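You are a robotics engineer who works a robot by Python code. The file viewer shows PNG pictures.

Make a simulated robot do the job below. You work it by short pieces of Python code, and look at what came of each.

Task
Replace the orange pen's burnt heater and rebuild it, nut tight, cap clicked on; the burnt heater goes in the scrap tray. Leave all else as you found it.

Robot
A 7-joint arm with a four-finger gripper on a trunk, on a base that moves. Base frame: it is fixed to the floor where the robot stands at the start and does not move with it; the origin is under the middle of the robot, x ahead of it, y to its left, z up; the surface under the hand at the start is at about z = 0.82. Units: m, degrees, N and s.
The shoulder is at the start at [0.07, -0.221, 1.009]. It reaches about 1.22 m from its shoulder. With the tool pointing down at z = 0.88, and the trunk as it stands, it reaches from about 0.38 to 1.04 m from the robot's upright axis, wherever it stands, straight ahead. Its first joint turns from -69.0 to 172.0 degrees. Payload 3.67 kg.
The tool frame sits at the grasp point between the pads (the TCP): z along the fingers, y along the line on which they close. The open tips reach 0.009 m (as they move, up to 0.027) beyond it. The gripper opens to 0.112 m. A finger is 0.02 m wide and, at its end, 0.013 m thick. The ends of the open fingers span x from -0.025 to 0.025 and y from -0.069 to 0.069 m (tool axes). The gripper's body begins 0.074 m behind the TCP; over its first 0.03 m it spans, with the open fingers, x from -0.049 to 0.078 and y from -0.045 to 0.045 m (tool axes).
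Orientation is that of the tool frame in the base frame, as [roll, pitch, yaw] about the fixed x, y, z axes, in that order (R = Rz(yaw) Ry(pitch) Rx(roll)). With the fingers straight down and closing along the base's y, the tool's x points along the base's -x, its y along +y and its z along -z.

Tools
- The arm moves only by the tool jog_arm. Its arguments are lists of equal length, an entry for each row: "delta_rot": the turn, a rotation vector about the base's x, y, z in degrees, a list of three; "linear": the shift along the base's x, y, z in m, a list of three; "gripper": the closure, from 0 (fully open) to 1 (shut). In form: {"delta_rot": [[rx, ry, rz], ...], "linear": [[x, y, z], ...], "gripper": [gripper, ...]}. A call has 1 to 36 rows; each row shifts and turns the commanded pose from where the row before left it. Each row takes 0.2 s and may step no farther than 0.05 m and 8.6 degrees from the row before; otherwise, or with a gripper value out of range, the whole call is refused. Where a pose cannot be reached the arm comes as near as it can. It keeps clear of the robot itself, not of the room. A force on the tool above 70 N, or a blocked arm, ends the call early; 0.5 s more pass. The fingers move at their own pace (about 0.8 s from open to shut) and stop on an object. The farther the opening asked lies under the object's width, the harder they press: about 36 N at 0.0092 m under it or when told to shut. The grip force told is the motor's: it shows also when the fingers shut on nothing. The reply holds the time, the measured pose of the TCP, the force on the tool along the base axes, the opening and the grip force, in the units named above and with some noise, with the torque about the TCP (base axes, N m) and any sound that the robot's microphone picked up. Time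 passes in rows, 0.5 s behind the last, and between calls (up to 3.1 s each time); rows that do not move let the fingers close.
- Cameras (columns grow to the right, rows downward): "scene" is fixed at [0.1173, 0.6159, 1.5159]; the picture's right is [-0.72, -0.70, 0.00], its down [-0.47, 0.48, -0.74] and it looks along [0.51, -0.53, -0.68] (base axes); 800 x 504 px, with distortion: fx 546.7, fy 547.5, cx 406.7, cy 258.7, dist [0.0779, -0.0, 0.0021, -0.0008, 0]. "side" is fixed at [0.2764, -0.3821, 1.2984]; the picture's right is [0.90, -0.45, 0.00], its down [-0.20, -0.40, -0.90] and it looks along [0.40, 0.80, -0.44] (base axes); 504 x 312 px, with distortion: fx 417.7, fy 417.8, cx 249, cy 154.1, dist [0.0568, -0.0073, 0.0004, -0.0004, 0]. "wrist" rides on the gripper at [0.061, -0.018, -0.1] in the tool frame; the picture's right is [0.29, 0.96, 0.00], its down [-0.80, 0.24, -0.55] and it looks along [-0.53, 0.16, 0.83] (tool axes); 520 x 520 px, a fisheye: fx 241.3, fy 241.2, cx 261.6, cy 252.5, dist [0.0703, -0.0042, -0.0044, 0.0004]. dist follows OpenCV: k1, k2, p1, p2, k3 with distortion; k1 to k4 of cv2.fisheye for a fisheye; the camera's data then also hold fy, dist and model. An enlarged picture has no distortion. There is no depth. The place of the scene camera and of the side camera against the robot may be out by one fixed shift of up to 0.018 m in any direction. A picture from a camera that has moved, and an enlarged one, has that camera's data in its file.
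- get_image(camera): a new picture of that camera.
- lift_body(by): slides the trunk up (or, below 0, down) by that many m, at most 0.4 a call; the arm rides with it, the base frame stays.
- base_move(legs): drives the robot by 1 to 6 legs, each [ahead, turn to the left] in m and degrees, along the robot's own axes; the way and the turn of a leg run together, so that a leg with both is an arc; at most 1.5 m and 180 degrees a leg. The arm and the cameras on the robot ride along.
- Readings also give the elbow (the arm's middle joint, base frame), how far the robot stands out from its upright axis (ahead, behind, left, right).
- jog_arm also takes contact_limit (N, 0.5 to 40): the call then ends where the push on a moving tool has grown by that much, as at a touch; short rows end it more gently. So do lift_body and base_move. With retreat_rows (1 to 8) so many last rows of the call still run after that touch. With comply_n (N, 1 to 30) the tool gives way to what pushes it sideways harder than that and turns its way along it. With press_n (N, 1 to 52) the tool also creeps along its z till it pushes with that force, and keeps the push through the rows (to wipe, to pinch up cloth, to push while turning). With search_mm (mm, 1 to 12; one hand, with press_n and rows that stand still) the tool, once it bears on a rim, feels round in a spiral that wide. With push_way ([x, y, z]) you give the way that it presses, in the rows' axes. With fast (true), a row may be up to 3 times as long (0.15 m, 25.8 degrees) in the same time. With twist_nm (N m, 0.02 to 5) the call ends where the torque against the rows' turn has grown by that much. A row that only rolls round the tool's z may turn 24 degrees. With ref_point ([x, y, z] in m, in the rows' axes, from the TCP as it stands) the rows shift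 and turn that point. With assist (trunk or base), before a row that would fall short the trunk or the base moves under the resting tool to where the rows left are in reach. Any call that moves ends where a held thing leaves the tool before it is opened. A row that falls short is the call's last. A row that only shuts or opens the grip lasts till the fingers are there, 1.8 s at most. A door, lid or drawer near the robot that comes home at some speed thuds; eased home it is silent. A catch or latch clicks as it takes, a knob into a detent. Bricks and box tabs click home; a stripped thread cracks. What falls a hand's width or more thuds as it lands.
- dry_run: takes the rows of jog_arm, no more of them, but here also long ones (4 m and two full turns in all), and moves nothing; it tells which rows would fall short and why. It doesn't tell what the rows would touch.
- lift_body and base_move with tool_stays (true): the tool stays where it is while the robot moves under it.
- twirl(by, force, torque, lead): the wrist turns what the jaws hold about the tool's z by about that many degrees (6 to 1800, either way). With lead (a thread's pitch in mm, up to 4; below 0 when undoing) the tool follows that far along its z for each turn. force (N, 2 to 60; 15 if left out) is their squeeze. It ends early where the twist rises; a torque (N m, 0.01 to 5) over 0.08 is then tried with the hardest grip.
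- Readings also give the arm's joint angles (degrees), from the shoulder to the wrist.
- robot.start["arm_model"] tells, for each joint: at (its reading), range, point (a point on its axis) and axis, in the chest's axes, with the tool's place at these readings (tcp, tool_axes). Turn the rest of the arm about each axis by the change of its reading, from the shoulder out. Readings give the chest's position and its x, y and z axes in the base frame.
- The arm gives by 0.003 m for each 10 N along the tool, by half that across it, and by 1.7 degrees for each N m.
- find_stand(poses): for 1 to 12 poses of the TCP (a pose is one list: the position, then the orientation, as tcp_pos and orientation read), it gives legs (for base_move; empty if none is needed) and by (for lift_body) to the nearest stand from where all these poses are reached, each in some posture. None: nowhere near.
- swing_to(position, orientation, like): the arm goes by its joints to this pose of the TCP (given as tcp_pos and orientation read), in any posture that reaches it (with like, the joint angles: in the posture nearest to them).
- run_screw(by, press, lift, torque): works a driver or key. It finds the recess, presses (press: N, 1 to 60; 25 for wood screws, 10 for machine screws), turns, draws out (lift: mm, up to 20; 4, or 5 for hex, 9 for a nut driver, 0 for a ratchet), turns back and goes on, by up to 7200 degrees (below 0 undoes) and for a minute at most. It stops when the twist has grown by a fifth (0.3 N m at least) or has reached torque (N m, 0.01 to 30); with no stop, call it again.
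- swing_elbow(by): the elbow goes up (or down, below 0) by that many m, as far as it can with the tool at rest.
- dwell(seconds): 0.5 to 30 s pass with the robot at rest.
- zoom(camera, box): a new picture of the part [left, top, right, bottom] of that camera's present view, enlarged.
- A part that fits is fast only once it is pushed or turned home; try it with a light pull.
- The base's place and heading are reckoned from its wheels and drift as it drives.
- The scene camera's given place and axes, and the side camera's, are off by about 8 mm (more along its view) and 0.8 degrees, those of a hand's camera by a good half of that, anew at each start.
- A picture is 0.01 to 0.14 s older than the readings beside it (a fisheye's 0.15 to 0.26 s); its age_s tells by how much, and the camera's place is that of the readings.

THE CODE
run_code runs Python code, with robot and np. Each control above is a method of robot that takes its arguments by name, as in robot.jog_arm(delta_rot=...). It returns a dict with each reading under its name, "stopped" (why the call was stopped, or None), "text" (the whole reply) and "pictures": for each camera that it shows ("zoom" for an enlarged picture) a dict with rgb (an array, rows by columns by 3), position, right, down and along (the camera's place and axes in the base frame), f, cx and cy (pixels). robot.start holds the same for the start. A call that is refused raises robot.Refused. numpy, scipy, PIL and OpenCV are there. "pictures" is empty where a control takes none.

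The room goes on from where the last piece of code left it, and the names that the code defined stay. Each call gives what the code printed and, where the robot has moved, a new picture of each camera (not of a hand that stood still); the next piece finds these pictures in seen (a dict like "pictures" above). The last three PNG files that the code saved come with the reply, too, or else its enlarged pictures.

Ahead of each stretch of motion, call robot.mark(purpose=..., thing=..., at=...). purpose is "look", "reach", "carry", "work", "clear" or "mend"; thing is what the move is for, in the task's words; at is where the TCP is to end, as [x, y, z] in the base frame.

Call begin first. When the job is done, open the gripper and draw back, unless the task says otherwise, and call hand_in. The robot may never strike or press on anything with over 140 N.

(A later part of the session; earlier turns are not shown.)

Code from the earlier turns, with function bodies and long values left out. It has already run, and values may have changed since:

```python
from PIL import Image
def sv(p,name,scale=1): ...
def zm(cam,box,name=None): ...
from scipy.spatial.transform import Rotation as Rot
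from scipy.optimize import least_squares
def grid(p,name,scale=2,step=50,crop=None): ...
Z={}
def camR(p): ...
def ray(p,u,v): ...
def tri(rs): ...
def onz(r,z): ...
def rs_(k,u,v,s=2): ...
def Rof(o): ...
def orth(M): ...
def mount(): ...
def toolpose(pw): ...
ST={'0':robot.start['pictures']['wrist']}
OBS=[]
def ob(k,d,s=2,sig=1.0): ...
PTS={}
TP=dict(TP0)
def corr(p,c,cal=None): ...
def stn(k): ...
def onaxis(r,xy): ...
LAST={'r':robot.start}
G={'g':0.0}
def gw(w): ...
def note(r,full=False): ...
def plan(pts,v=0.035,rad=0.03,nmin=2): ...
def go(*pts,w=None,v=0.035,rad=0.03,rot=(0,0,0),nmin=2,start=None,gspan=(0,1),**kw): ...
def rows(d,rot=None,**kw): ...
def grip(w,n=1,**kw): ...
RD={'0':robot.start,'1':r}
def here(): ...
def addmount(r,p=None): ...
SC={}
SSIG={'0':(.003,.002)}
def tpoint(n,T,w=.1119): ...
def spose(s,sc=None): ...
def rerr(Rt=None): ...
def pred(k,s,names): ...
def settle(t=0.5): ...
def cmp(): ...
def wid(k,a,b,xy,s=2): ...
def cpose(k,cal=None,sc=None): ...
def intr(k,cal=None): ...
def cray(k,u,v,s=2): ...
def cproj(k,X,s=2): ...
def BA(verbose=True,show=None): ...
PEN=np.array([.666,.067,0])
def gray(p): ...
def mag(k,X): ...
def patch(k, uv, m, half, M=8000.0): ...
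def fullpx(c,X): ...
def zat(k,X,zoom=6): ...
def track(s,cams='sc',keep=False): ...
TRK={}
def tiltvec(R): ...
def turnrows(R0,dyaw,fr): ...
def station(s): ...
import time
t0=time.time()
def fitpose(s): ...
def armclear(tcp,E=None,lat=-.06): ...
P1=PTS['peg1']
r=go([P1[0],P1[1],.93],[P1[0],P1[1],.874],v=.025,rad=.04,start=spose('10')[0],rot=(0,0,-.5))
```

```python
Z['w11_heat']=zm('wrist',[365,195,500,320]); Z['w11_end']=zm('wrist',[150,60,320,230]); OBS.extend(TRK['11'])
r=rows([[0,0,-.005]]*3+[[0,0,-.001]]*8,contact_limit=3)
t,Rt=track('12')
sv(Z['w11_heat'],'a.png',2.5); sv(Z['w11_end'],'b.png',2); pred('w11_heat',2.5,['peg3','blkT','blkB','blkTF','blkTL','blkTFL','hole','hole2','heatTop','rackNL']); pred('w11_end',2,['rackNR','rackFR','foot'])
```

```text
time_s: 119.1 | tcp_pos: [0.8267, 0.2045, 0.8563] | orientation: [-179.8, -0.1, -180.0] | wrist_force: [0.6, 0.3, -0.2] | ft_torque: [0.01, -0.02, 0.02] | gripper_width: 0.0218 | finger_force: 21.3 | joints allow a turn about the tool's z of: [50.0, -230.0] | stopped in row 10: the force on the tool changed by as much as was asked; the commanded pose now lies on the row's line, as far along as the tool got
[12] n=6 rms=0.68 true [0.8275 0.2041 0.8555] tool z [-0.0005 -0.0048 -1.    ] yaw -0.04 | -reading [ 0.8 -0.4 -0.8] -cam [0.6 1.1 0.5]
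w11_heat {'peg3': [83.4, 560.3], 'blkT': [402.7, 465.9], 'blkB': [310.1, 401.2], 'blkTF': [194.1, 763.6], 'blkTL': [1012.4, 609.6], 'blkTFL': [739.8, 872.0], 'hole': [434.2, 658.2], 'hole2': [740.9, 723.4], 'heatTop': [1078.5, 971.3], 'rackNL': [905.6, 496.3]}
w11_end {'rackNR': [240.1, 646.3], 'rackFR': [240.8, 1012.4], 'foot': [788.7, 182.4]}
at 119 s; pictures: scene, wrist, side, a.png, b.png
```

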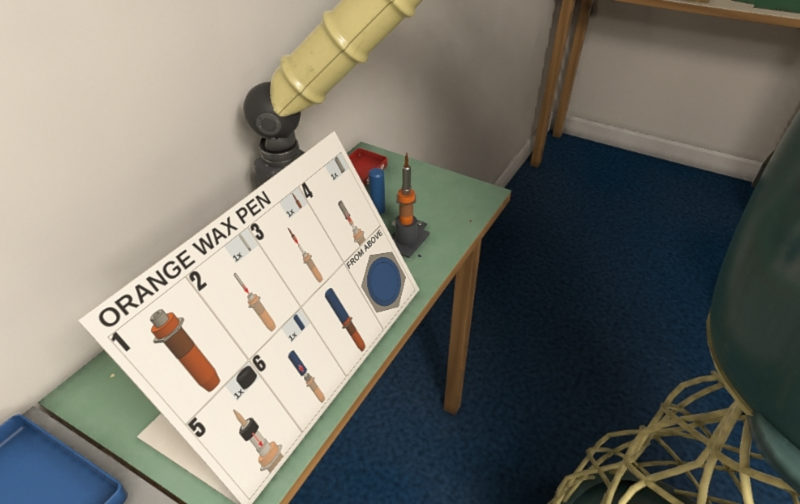

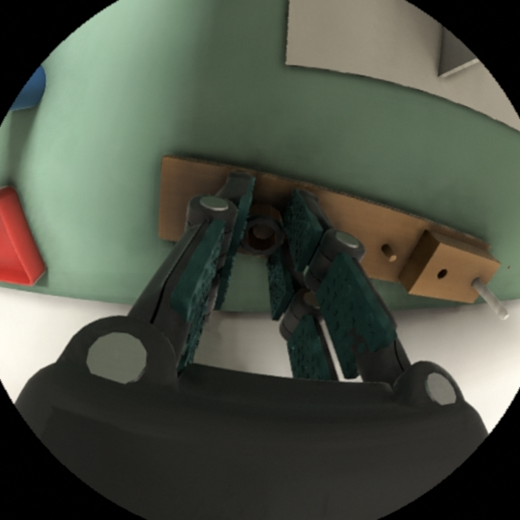

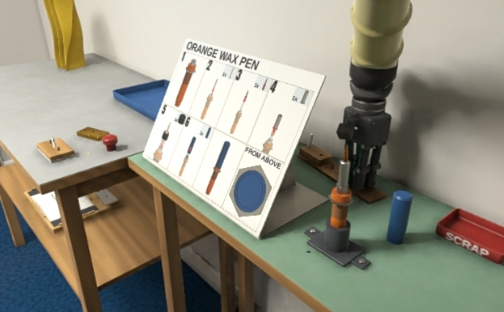

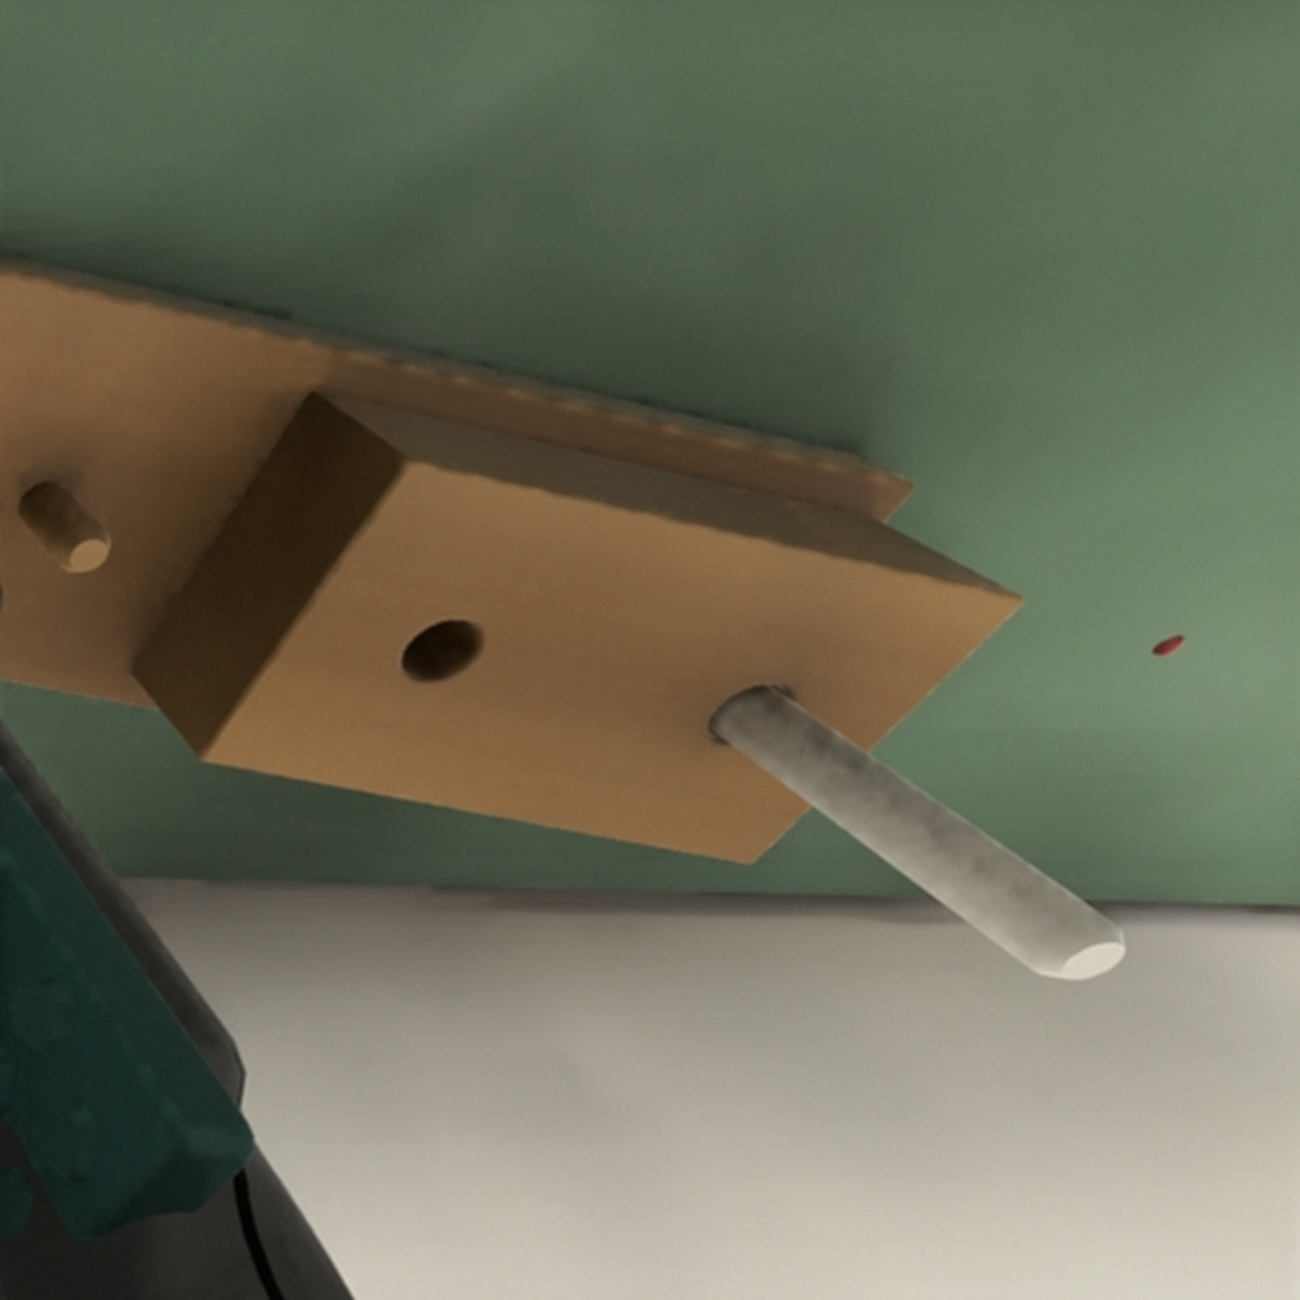

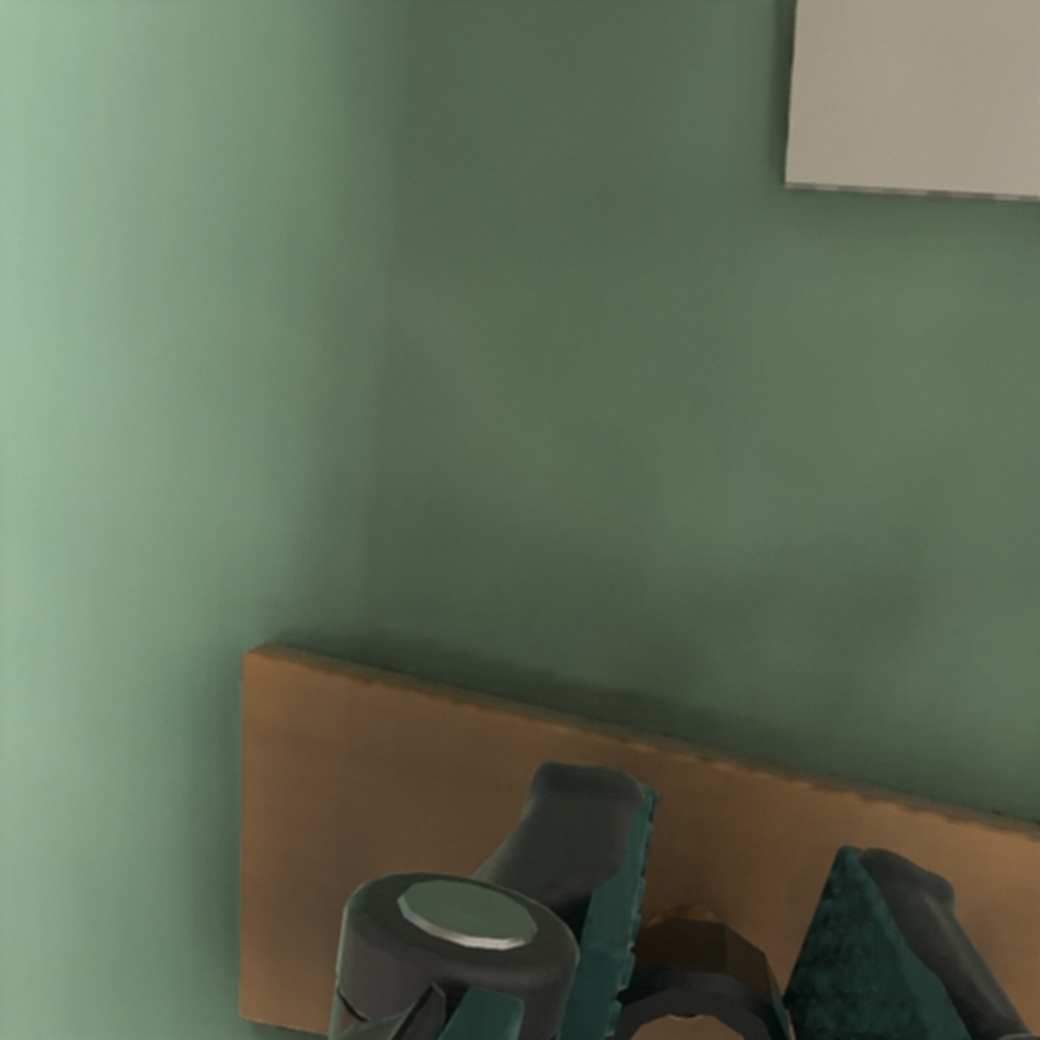

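```python
ob('w11_heat',{'peg3':(90,554),'blkT':(407,459),'blkB':(316,393),'blkTF':(202,760),'blkTL':(1023,599),'blkTFL':(751,864),'hole':(442,650),'hole2':(751,715),'heatTop':(1092,960),'rackNL':(914,486)},s=2.5)
ob('w11_end',{'rackNR':(244,653),'rackFR':(241,1015),'foot':(786,182)})
NUTPARK=spose('12')[0].copy()
robot.mark(purpose='clear',thing='nut',at=[.826,.204,.92])
r=grip(.031)
Z['w12_nut']=zm('wrist',[218,180,306,268])
robot.mark(purpose='reach',thing='sleeve',at=[PEN[0],PEN[1],.9885])
s=spose('12')[0]
r=go(s+[0,0,.06],[.81,.085,1.03],[PEN[0],PEN[1],1.075],[PEN[0],PEN[1],.9885],w=.024,v=.04,rad=.035,start=s,rot=(.2,0,0),gspan=(.3,.7))
t,Rt=track('13',keep=True); print('pen in tool',Rt.T@(PEN+[0,0,.972]-t))
Z['w13_pen']=zm('wrist',[185,140,345,300]); sv(Z['w13_pen'],'a.png',2); sv(Z['w12_nut'],'b.png',1); pred('w13_pen',2,['point','boltL','hexF','purple'])
```

```text
time_s: 119.6 | tcp_pos: [0.8246, 0.2051, 0.8565] | orientation: [-179.8, -0.1, -180.0] | wrist_force: [0.3, -0.7, -0.1] | mean force: [0.02, 0.01, 0.53] | ft_torque: [0.02, 0.01, 0.0] | gripper_width: 0.0303 | finger_force: 0.1 | joints allow a turn about the tool's z of: [50.0, -230.0]
time_s: 122.8 | tcp_pos: [0.664, 0.0719, 0.9881] | orientation: [-179.9, 0.0, 179.9] | wrist_force: [-0.4, 0.3, -0.7] | ft_torque: [-0.02, -0.01, 0.01] | gripper_width: 0.0235 | finger_force: 0.1 | joints allow a turn about the tool's z of: [60.0, -250.0]
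[13] n=8 rms=0.56 true [0.6635 0.0701 0.9879] tool z [ 0.0001 -0.0026 -1.    ] yaw -0.15 | -reading [-0.5 -1.8 -0.2] -cam [ 1.3 -0.3  0.7]
pen in tool [-0.0023 -0.0027  0.0159]
w13_pen {'point': [447.8, 962.0], 'boltL': [772.2, 243.2], 'hexF': [470.4, 253.0], 'purple': [625.6, -44.9]}
at 123 s; pictures: scene, wrist, side, a.png, b.png
```

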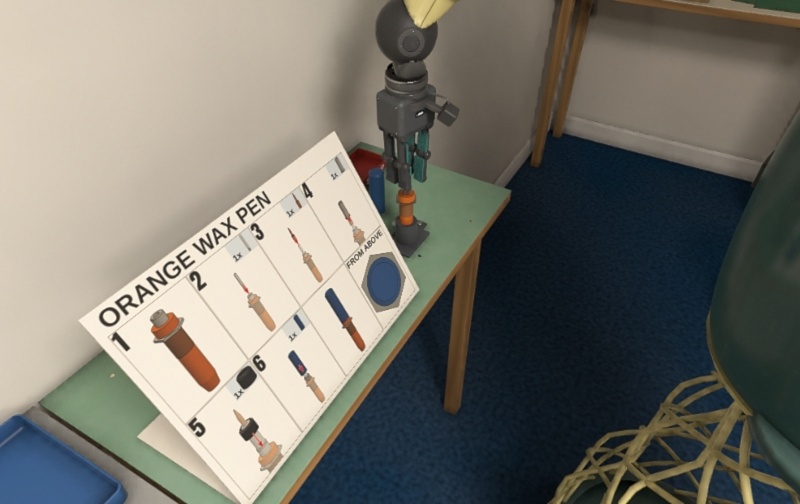

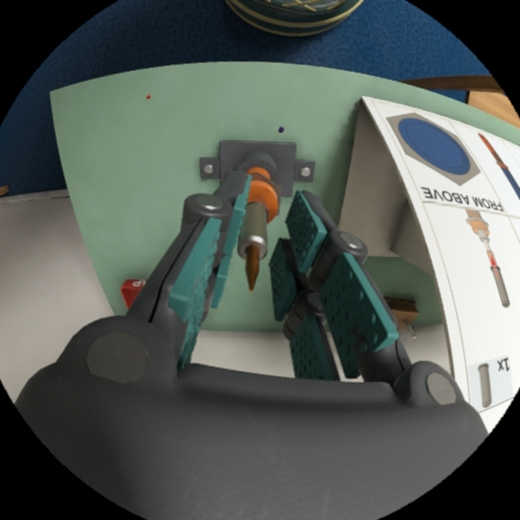

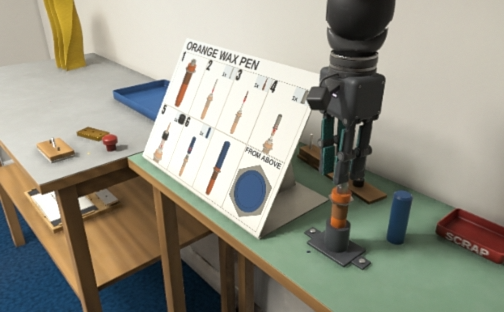

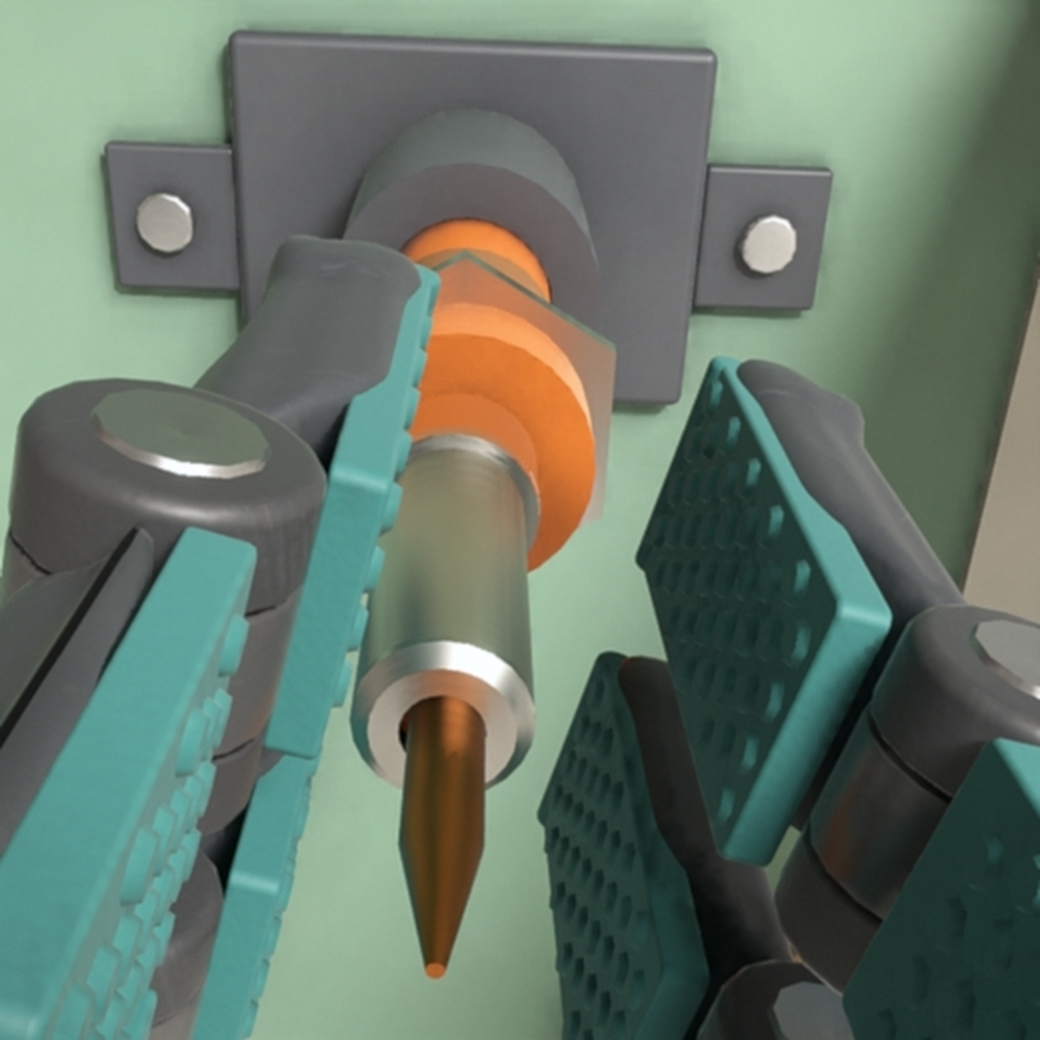

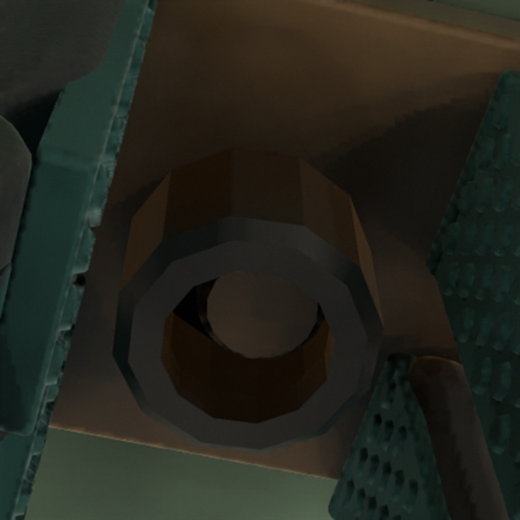

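```python
ob('w13_pen',{'boltR':(165,222),'boltL':(769,244),'hexF':(466,255),'hexFL':(615,349)})
fitpose('13')
t,Rt=track('14')
settle(1.0); t,Rt=track('15')
Z['w15_pen']=zm('wrist',[185,140,345,300]); sv(Z['w15_pen'],'a.png',2); pred('w15_pen',2,['point','boltL','boltR','hexF','hexFL'])
```

```text
[13] n=12 rms=0.75 true [0.6634 0.0704 0.9879] tool z [-0.0008 -0.001  -1.    ] yaw -0.06 | -reading [-0.6 -1.5 -0.2] -cam [ 1.2 -0.   0.7]
[14] n=8 rms=0.57 true [0.6635 0.0701 0.9879] tool z [ 0.0001 -0.0026 -1.    ] yaw -0.15 | -reading [-0.5 -1.8 -0.2] -cam [ 1.3 -0.3  0.7]
time_s: 123.8 | tcp_pos: [0.6643, 0.072, 0.9881] | orientation: [-179.9, 0.0, 179.9] | wrist_force: [-0.4, -0.2, 0.2] | mean force: [-0.11, 0.22, 0.2] | ft_torque: [0.0, -0.01, -0.02] | gripper_width: 0.0235 | finger_force: 0.1
cam-derived [0.6624 0.0706 0.9872] [-0.0003 -0.002  -1.    ]
[15] n=8 rms=0.49 true [0.6635 0.0702 0.988 ] tool z [ 0.0001 -0.0026 -1.    ] yaw -0.16 | -reading [-0.8 -1.8 -0.1] -cam [ 1.1 -0.4  0.8]
w15_pen {'point': [446.3, 960.2], 'boltL': [771.4, 242.9], 'boltR': [170.1, 220.3], 'hexF': [469.4, 252.5], 'hexFL': [619.1, 349.3]}
at 124 s; pictures: scene, wrist, side, a.png
```

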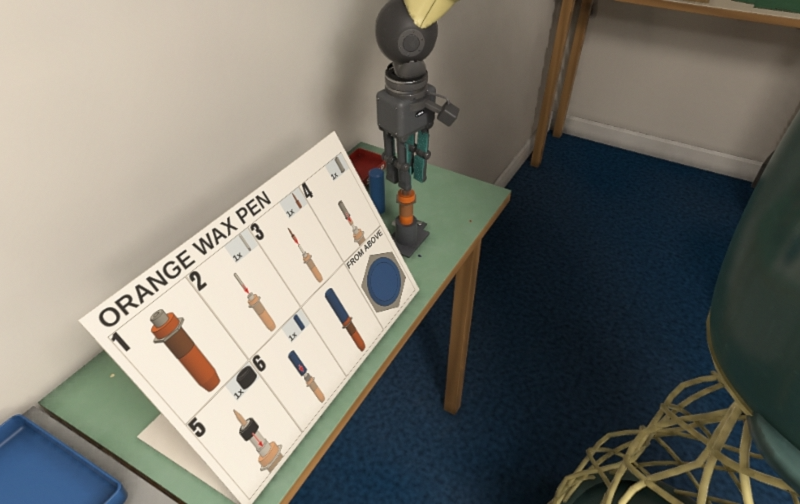

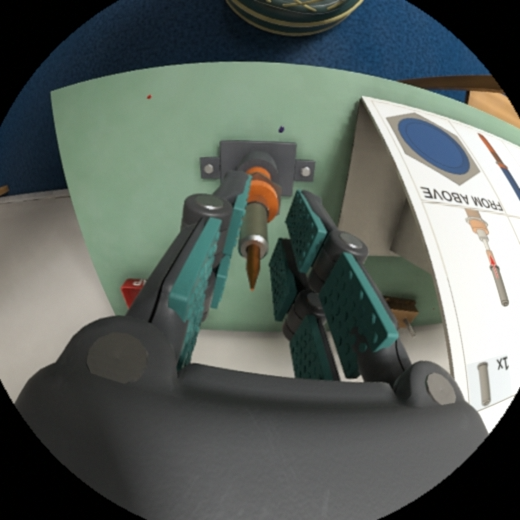

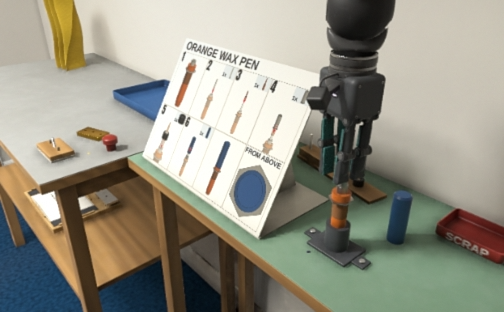

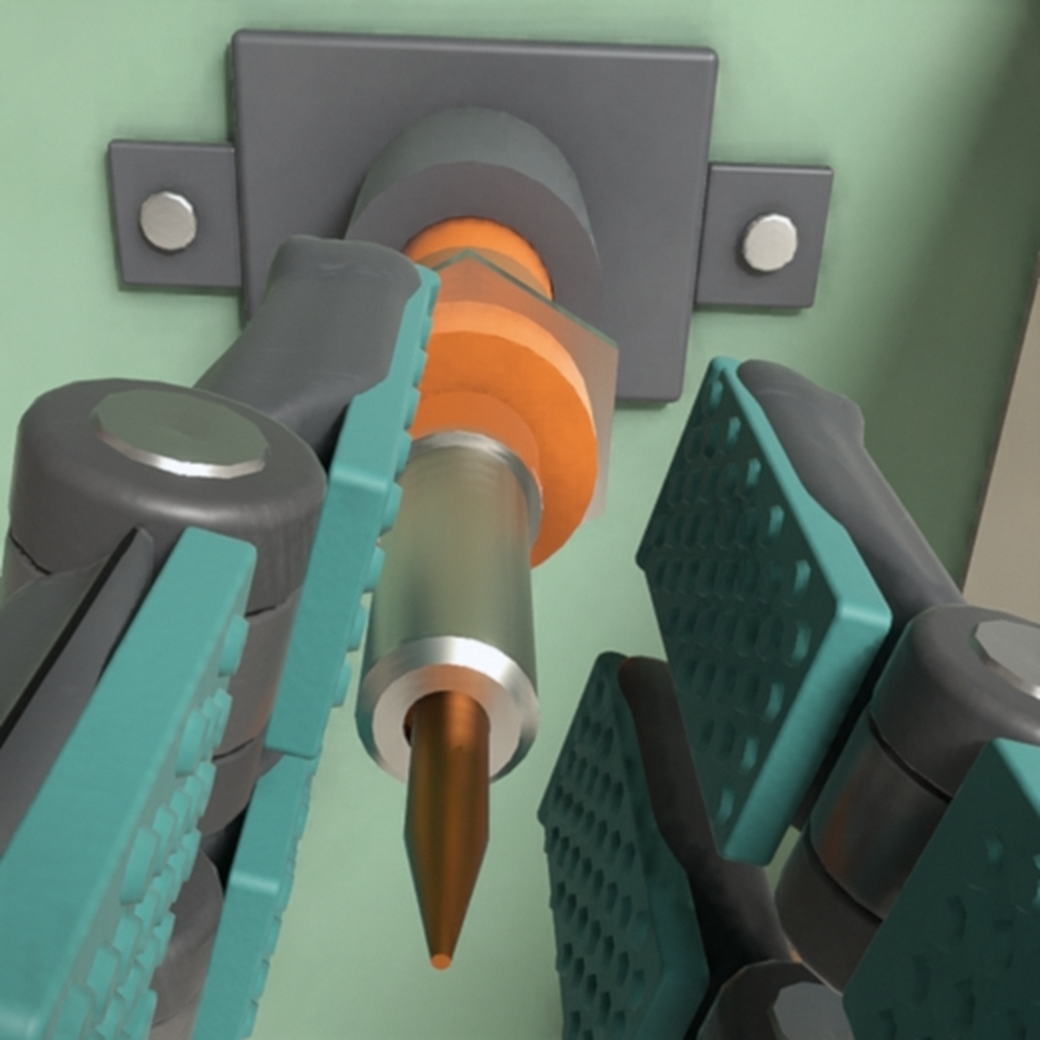

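```python
OBS[:]=[o for o in OBS if o[0]!='w13_pen']
for s in ('6','10','11'):
    n=str(100+int(s)); RD[n]=RD[s]; ST[n]=ST[s]; SSIG[n]=(np.array([.003,.003,.01]),.0015); SC[n]=SC[s].copy()
    for k in [k for k in Z if k[0]=='w' and stn(k)==s]: Z[k.replace('w'+s,'w'+n)]=Z[k]
    OBS[:]=[(o[0].replace('w'+s+'_','w'+n+'_'),*o[1:]) if o[0].startswith('w'+s+'_') else o for o in OBS]
OBS.extend(TRK['12'])
BA(show=['point','captop','peg1','peg2','peg3','hole2','heatTop','blkB']); PEN[:2]=PTS['point'][:2]
NUTPARK=spose('12')[0].copy()
t,Rt=fitpose('15')
SN_={'n':15}
def trk(**k): SN_['n']+=1; return track(str(SN_['n']),**k)
def cur(): return str(SN_['n'])
d=np.r_[PEN[:2]-t[:2],0]; print(d)
G['g']=gw(.016); r=rows([d/2,d/2,[0,0,0]])
t,Rt=trk(); print('pen in tool',Rt.T@(PEN+[0,0,.972]-t)); Image.new('RGB',(8,8)).save('a.png')
```

```text
w [0.43 0.17 0.5 ] [-0.9 -0.8  7.1  2.6 -1.3  3.8] sd [0.15 0.12 0.06] [0.1 0.4 0.7 2.3 2.3 2.8]
s [-0.47 -0.04  0.46] [ 2.5  7.7 16.6 -1.   0.6 -0.6] sd [0.19 0.23 0.09] [1.7 1.2 3.  4.5 3.4 3.6]
c [-0.98 -0.14 -0.34] [-6.5  6.8  3.9  1.5 -0.8  0.1] sd [0.2 0.2 0.1] [2.2 1.8 5.9 6.  3.  4. ]
{'a': 24.9, 'b': 5.2, 'w': 57.0, 'zt': 8.9, 'a2': 24.7, 'b2': 5.5, 'w2': 58.5, 'zp': -35.5, 'xk': 26.4, 'yk': 69.2, 'zk': -39.9, 'xb': 26.3, 'yb': 28.1, 'zb': -77.3, 'xs': 19.0, 'ys': 40.8, 'zs': -86.8, 'zs2': -129.0, 'zl': 8.8}
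0 vision-reading [0.2 0.7 0.2] [ 0.03  0.02 -0.02]  vision-cam [0.2 0.7 0.2] [ 0.03  0.02 -0.02]
1 vision-reading [-0.7  0.7  0.8] [-0.03  0.   -0.18]  vision-cam [ 1.4 -0.1  0.6] [ 0.04  0.14 -0.01]
2 vision-reading [-0.5  0.1  0.1] [ 0.05 -0.15  0.09]  vision-cam [1.4 0.3 0.4] [ 0.05 -0.05  0.02]
5 vision-reading [ 1.1  0.8 -1.3] [-0.08  0.14  0.  ]  vision-cam [-0.1  1.1  0.4] [-0.06  0.23 -0.08]
6 vision-reading [ 0.4 -0.9  0.6] [-0.01  0.08 -0.01]  vision-cam [0.4 0.8 0.5] [0.09 0.09 0.04]
10 vision-reading [-0.4  0.8  0.3] [ 0.13 -0.02  0.08]  vision-cam [1.8 2.3 0.4] [0.19 0.04 0.02]
7 vision-reading [-0.  -0.6 -0.4] [-0.08  0.02 -0.11]  vision-cam [-1.8 -1.3 -0.2] [-0.16 -0.02  0.12]
8 vision-reading [-0.2  0.6 -0.1] [0.05 0.01 0.06]  vision-cam [-0.9 -0.2 -1. ] [ 0.04 -0.12  0.08]
11 vision-reading [ 0.3 -0.3 -0.6] [-0.02 -0.01 -0.14]  vision-cam [ 0.9  0.3 -0. ] [-0.05  0.09  0.04]
12 vision-reading [ 0.4  0.2 -0.6] [ 0.02 -0.08 -0.16]  vision-cam [0.2 1.7 0.7] [ 0.03  0.04 -0.11]
13 vision-reading [-0.4 -1.6 -0.1] [-0.06 -0.03 -0.02]  vision-cam [ 1.4 -0.1  0.7] [-0.07 -0.06  0.01]
14 vision-reading [-0.5 -1.8 -0.2] [-0.05 -0.01 -0.05]  vision-cam [ 1.3 -0.3  0.7] [-0.06 -0.04 -0.02]
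15 vision-reading [-0.8 -1.8 -0.1] [-0.05 -0.01 -0.06]  vision-cam [ 1.1 -0.4  0.8] [-0.03 -0.02 -0.02]
106 vision-reading [ 0.3 -0.8  1.5] [-0.02  0.01 -0.1 ]  vision-cam [0.3 0.9 1.3] [ 0.08  0.02 -0.05]
110 vision-reading [-0.5 -0.1  0.7] [-0.01  0.02  0.66]  vision-cam [1.7 1.4 0.8] [0.05 0.08 0.59]
111 vision-reading [ 0.  -1.4 -0.2] [ 0.01  0.04 -0.22]  vision-cam [ 0.7 -0.8  0.5] [-0.02  0.15 -0.04]
point [0.6659 0.0676 1.0131] [0.5 0.5 0.9]
captop [0.6655 0.0675 1.023 ] [0.4 0.4 0.9]
peg1 [0.8249 0.2053 0.8382] [0.7 0.7 1.1]
peg2 [0.8224 0.2452 0.8384] [0.7 0.9 1.1]
peg3 [0.82   0.2855 0.8383] [0.8 1.  1.1]
hole2 [0.8152 0.3656 0.8444] [0.9 1.3 1.1]
heatTop [0.8151 0.3655 0.8815] [0.9 1.4 1.1]
blkB [0.7991 0.3072 0.8264] [0.8 1.  1.1]
rms 0.5006402214045416 [('c1_hand', 'T:top,a,-', [-0.1, 2.0])]
[15] n=8 rms=0.37 true [0.6635 0.0704 0.9881] tool z [ 0.     -0.0024 -1.    ] yaw -0.10 | -reading [-0.8 -1.6  0. ] -cam [ 1.1 -0.1  0.9]
[ 0.0024 -0.0028  0.    ]
time_s: 124.5 | tcp_pos: [0.6666, 0.0664, 0.9882] | orientation: [-179.9, 0.0, 179.9] | wrist_force: [0.4, -0.5, -0.2] | ft_torque: [-0.01, -0.02, 0.01] | gripper_width: 0.0154 | finger_force: 0.1 | joints allow a turn about the tool's z of: [60.0, -250.0]
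[16] n=8 rms=0.47 true [0.666  0.0667 0.9886] tool z [ 0.0003 -0.0024 -1.    ] yaw -0.19 | -reading [-0.6  0.3  0.4] -cam [0.3 0.3 0.5]
pen in tool [0.0001 0.001  0.0166]
at 125 s; pictures: scene, wrist, side, a.png
```

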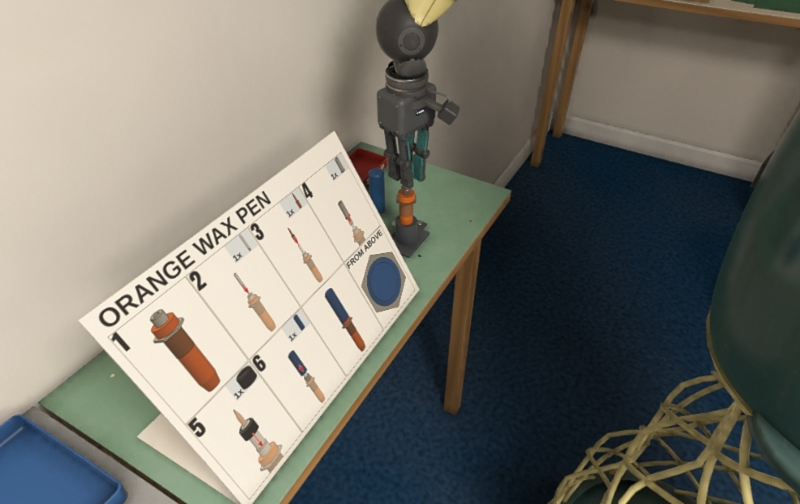

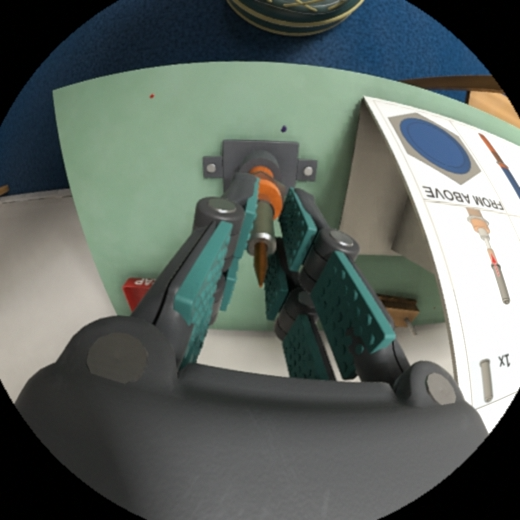

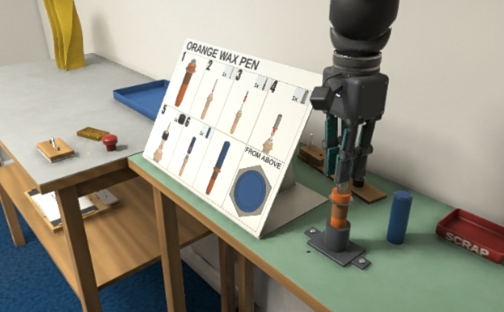

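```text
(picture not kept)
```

```python
r=grip(.005,n=2)
t,Rt=trk(); SLVGRIP=t.copy()
robot.mark(purpose='carry',thing='sleeve',at=[.8224,.2452,.874])
r=go(t+[0,0,.036],v=.006,start=t)
t,Rt=trk()
def pics(X,zoom=6,wbox=None,ss=2,sc=1.3):
    s=cur(); zat(f's{s}_v',X,zoom); zat(f'c{s}_v',X,zoom); sv(Z[f's{s}_v'],'a.png',ss); sv(Z[f'c{s}_v'],'b.png',sc)
    if wbox: Z[f'w{s}_v']=zm('wrist',wbox); sv(Z[f'w{s}_v'],'c.png',2)
pics(PEN+[0,0,.965],wbox=[200,150,330,290])
```

```text
time_s: 125.3 | tcp_pos: [0.6658, 0.0663, 0.9902] | orientation: [-179.9, 0.0, 179.9] | wrist_force: [-0.2, 0.0, -0.1] | mean force: [-0.32, 0.19, -0.03] | ft_torque: [-0.03, -0.01, -0.01] | gripper_width: 0.0089 | finger_force: 11.0 | joints allow a turn about the tool's z of: [60.0, -250.0]
[17] n=8 rms=0.44 true [0.666  0.0667 0.9894] tool z [ 0.0002 -0.0029 -1.    ] yaw -0.12 | -reading [ 0.2  0.4 -0.8] -cam [-0.2  0.7  0.7]
time_s: 127.4 | tcp_pos: [0.6674, 0.0659, 1.0247] | orientation: [-179.9, 0.0, -180.0] | wrist_force: [-0.1, -0.9, 0.4] | ft_torque: [-0.03, 0.04, 0.0] | gripper_width: 0.0089 | finger_force: 11.0 | joints allow a turn about the tool's z of: [70.0, -250.0]
[18] n=8 rms=0.49 true [0.6677 0.0653 1.0256] tool z [ 0.0011 -0.002  -1.    ] yaw -0.07 | -reading [ 0.3 -0.6  0.9] -cam [-0.2  0.3  0.3]
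at 127 s; pictures: scene, wrist, side, a.png, b.png, c.png
```

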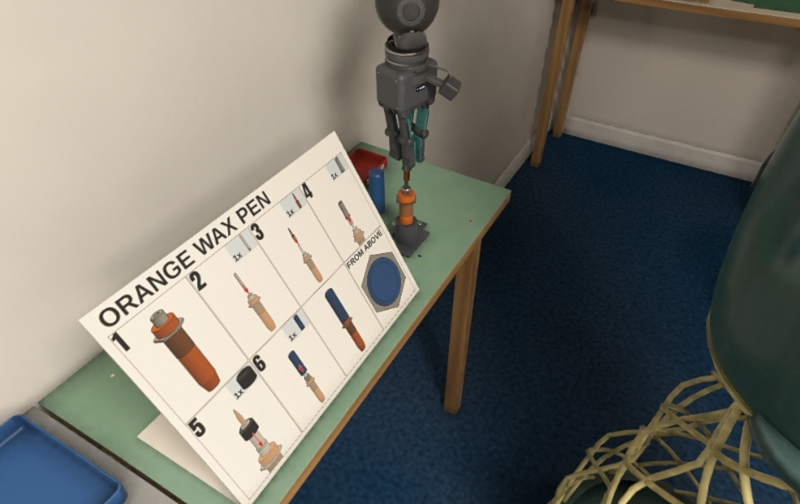

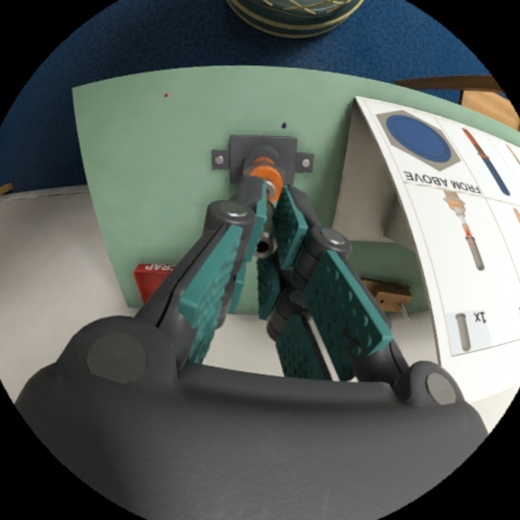

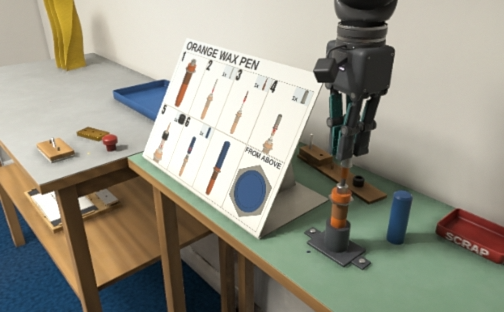

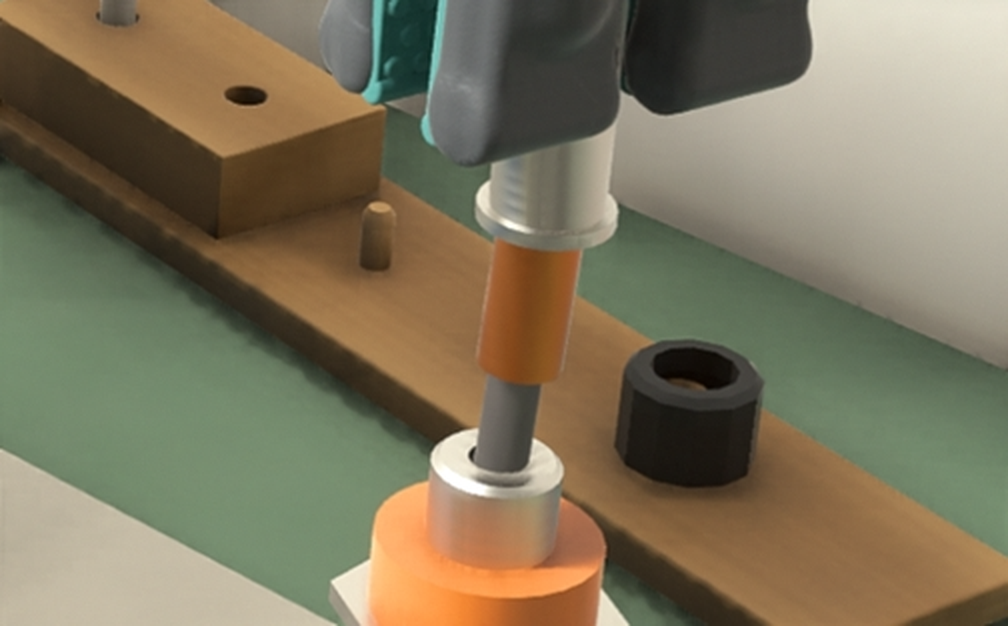

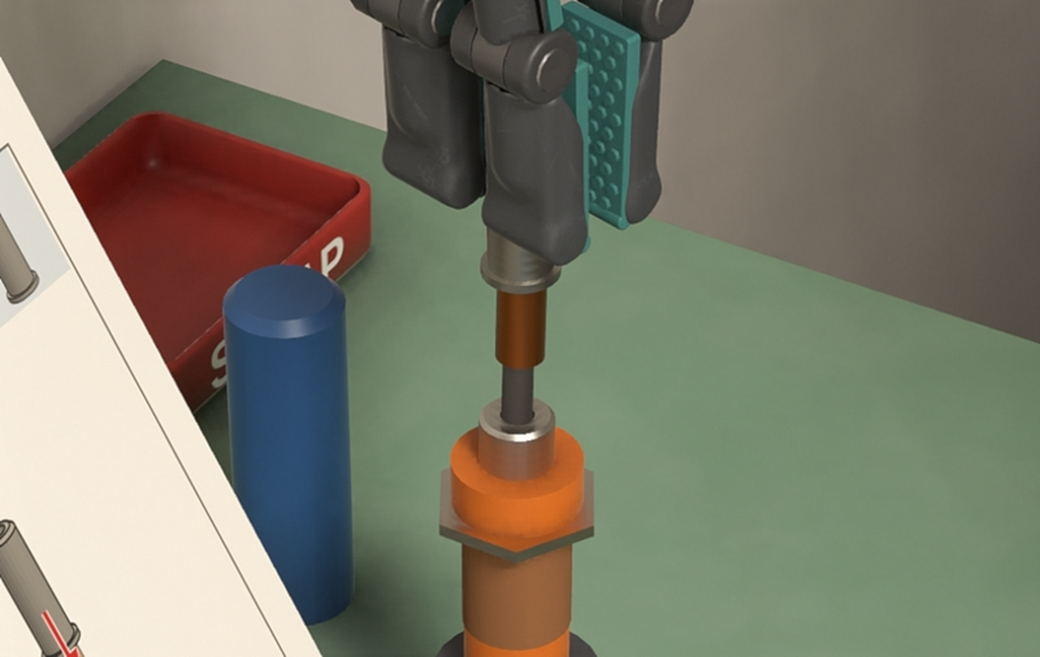

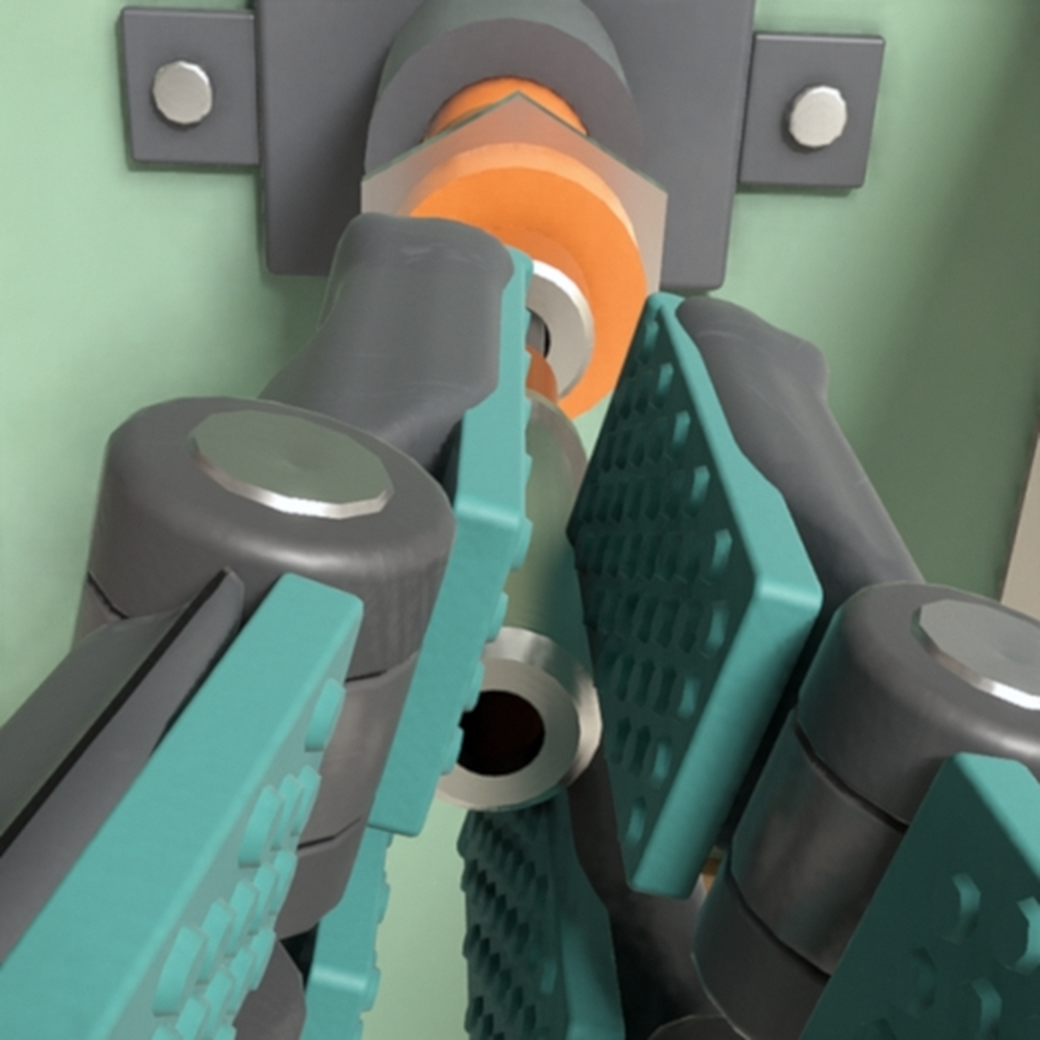

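```python
s=cur()
X,e=tri([cray(f's{s}_v',546,218),cray(f'c{s}_v',520.5,272,1.3)]); print('sleeve bottom',X,e,Rt.T@(X-t))
X,e=tri([cray(f's{s}_v',496,457),cray(f'c{s}_v',517,415,1.3)]); print('stub top',X,e); STUB=X
X,e=tri([cray(f's{s}_v',519,364),cray(f'c{s}_v',520,355,1.3)]); print('tip bottom',X,e)
print('tip dia',wid(f'c{s}_v',(496.5,320),(545.5,320),PEN,1.3),'heater',wid(f'c{s}_v',(502,390),(533.5,390),PEN,1.3),'stub',wid(f'c{s}_v',(479,440),(555,440),PEN,1.3),'flange',wid(f'c{s}_v',(480.5,268),(560.5,268),PEN,1.3))
NUTC=onz(cray(f's{s}_v',693,368),.8444); print('nut',NUTC,NUTPARK)
P2=PTS['peg2']
d=np.vstack([[[-.0007,.0008,.003],[-.0006,.0007,.005],[0,0,.008],[0,0,.012]]]); s0=t+d.sum(0)
d=np.vstack([d,plan([s0,s0+[0,0,.04],[.81,.085,1.05],[P2[0],P2[1],.95],[P2[0],P2[1],.891]],v=.035,rad=.025),[[0,0,0]]])
print(len(d)); r=rows(d); print(r['elbow'],armclear(r['tcp_pos'],np.array(r['elbow'])))
t,Rt=trk()
Z[f'w{cur()}_v']=zm('wrist',[150,120,470,340]); sv(Z[f'w{cur()}_v'],'c.png',2.5); zat(f's{cur()}_v',P2+[0,0,.012]); sv(Z[f's{cur()}_v'],'a.png',2)
pred(f'w{cur()}_v',2.5,['peg2','peg3','blkT','blkB','blkTF','blkTL','blkTFL','hole','hole2','heatTop','rackNL','rackNR','rackFR'])
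```

```text
sleeve bottom [0.6674 0.0654 0.979 ] [np.float64(0.2), np.float64(0.2)] [0.0003 0.0001 0.0466]
stub top [0.6658 0.0679 0.9428] [np.float64(0.0), np.float64(0.0)]
tip bottom [0.6665 0.0662 0.9577] [np.float64(0.1), np.float64(0.1)]
tip dia 10.7 heater 6.97 stub 16.99 flange 17.29
nut [0.8251 0.2034 0.8444] [0.8271 0.2047 0.8557]
19
time_s: 131.6 | tcp_pos: [0.8205, 0.2448, 0.8906] | orientation: [-179.9, 0.0, 179.9] | wrist_force: [-0.2, 0.6, -0.4] | ft_torque: [0.02, 0.03, 0.04] | gripper_width: 0.0089 | finger_force: 11.2 | joints allow a turn about the tool's z of: [60.0, -230.0]
[0.5535, -0.0549, 1.3829] 0.059
[19] n=6 rms=6.27 true [0.8209 0.246  0.8904] tool z [ 0.0005  0.0001 -1.    ] yaw -0.14 | -reading [ 0.4  1.2 -0.2] -cam [0.8 1.2 0.5]
w19_v {'peg2': [389.9, 626.8], 'peg3': [571.4, 665.0], 'blkT': [715.4, 610.1], 'blkB': [690.1, 583.5], 'blkTF': [639.0, 772.6], 'blkTL': [1042.7, 685.7], 'blkTFL': [930.9, 829.9], 'hole': [751.3, 713.8], 'hole2': [915.6, 748.5], 'heatTop': [1037.1, 856.6], 'rackNL': [1005.4, 633.2], 'rackNR': [-98.8, 370.9], 'rackFR': [-68.9, 612.4]}
at 132 s; pictures: scene, wrist, side, c.png, a.png
```

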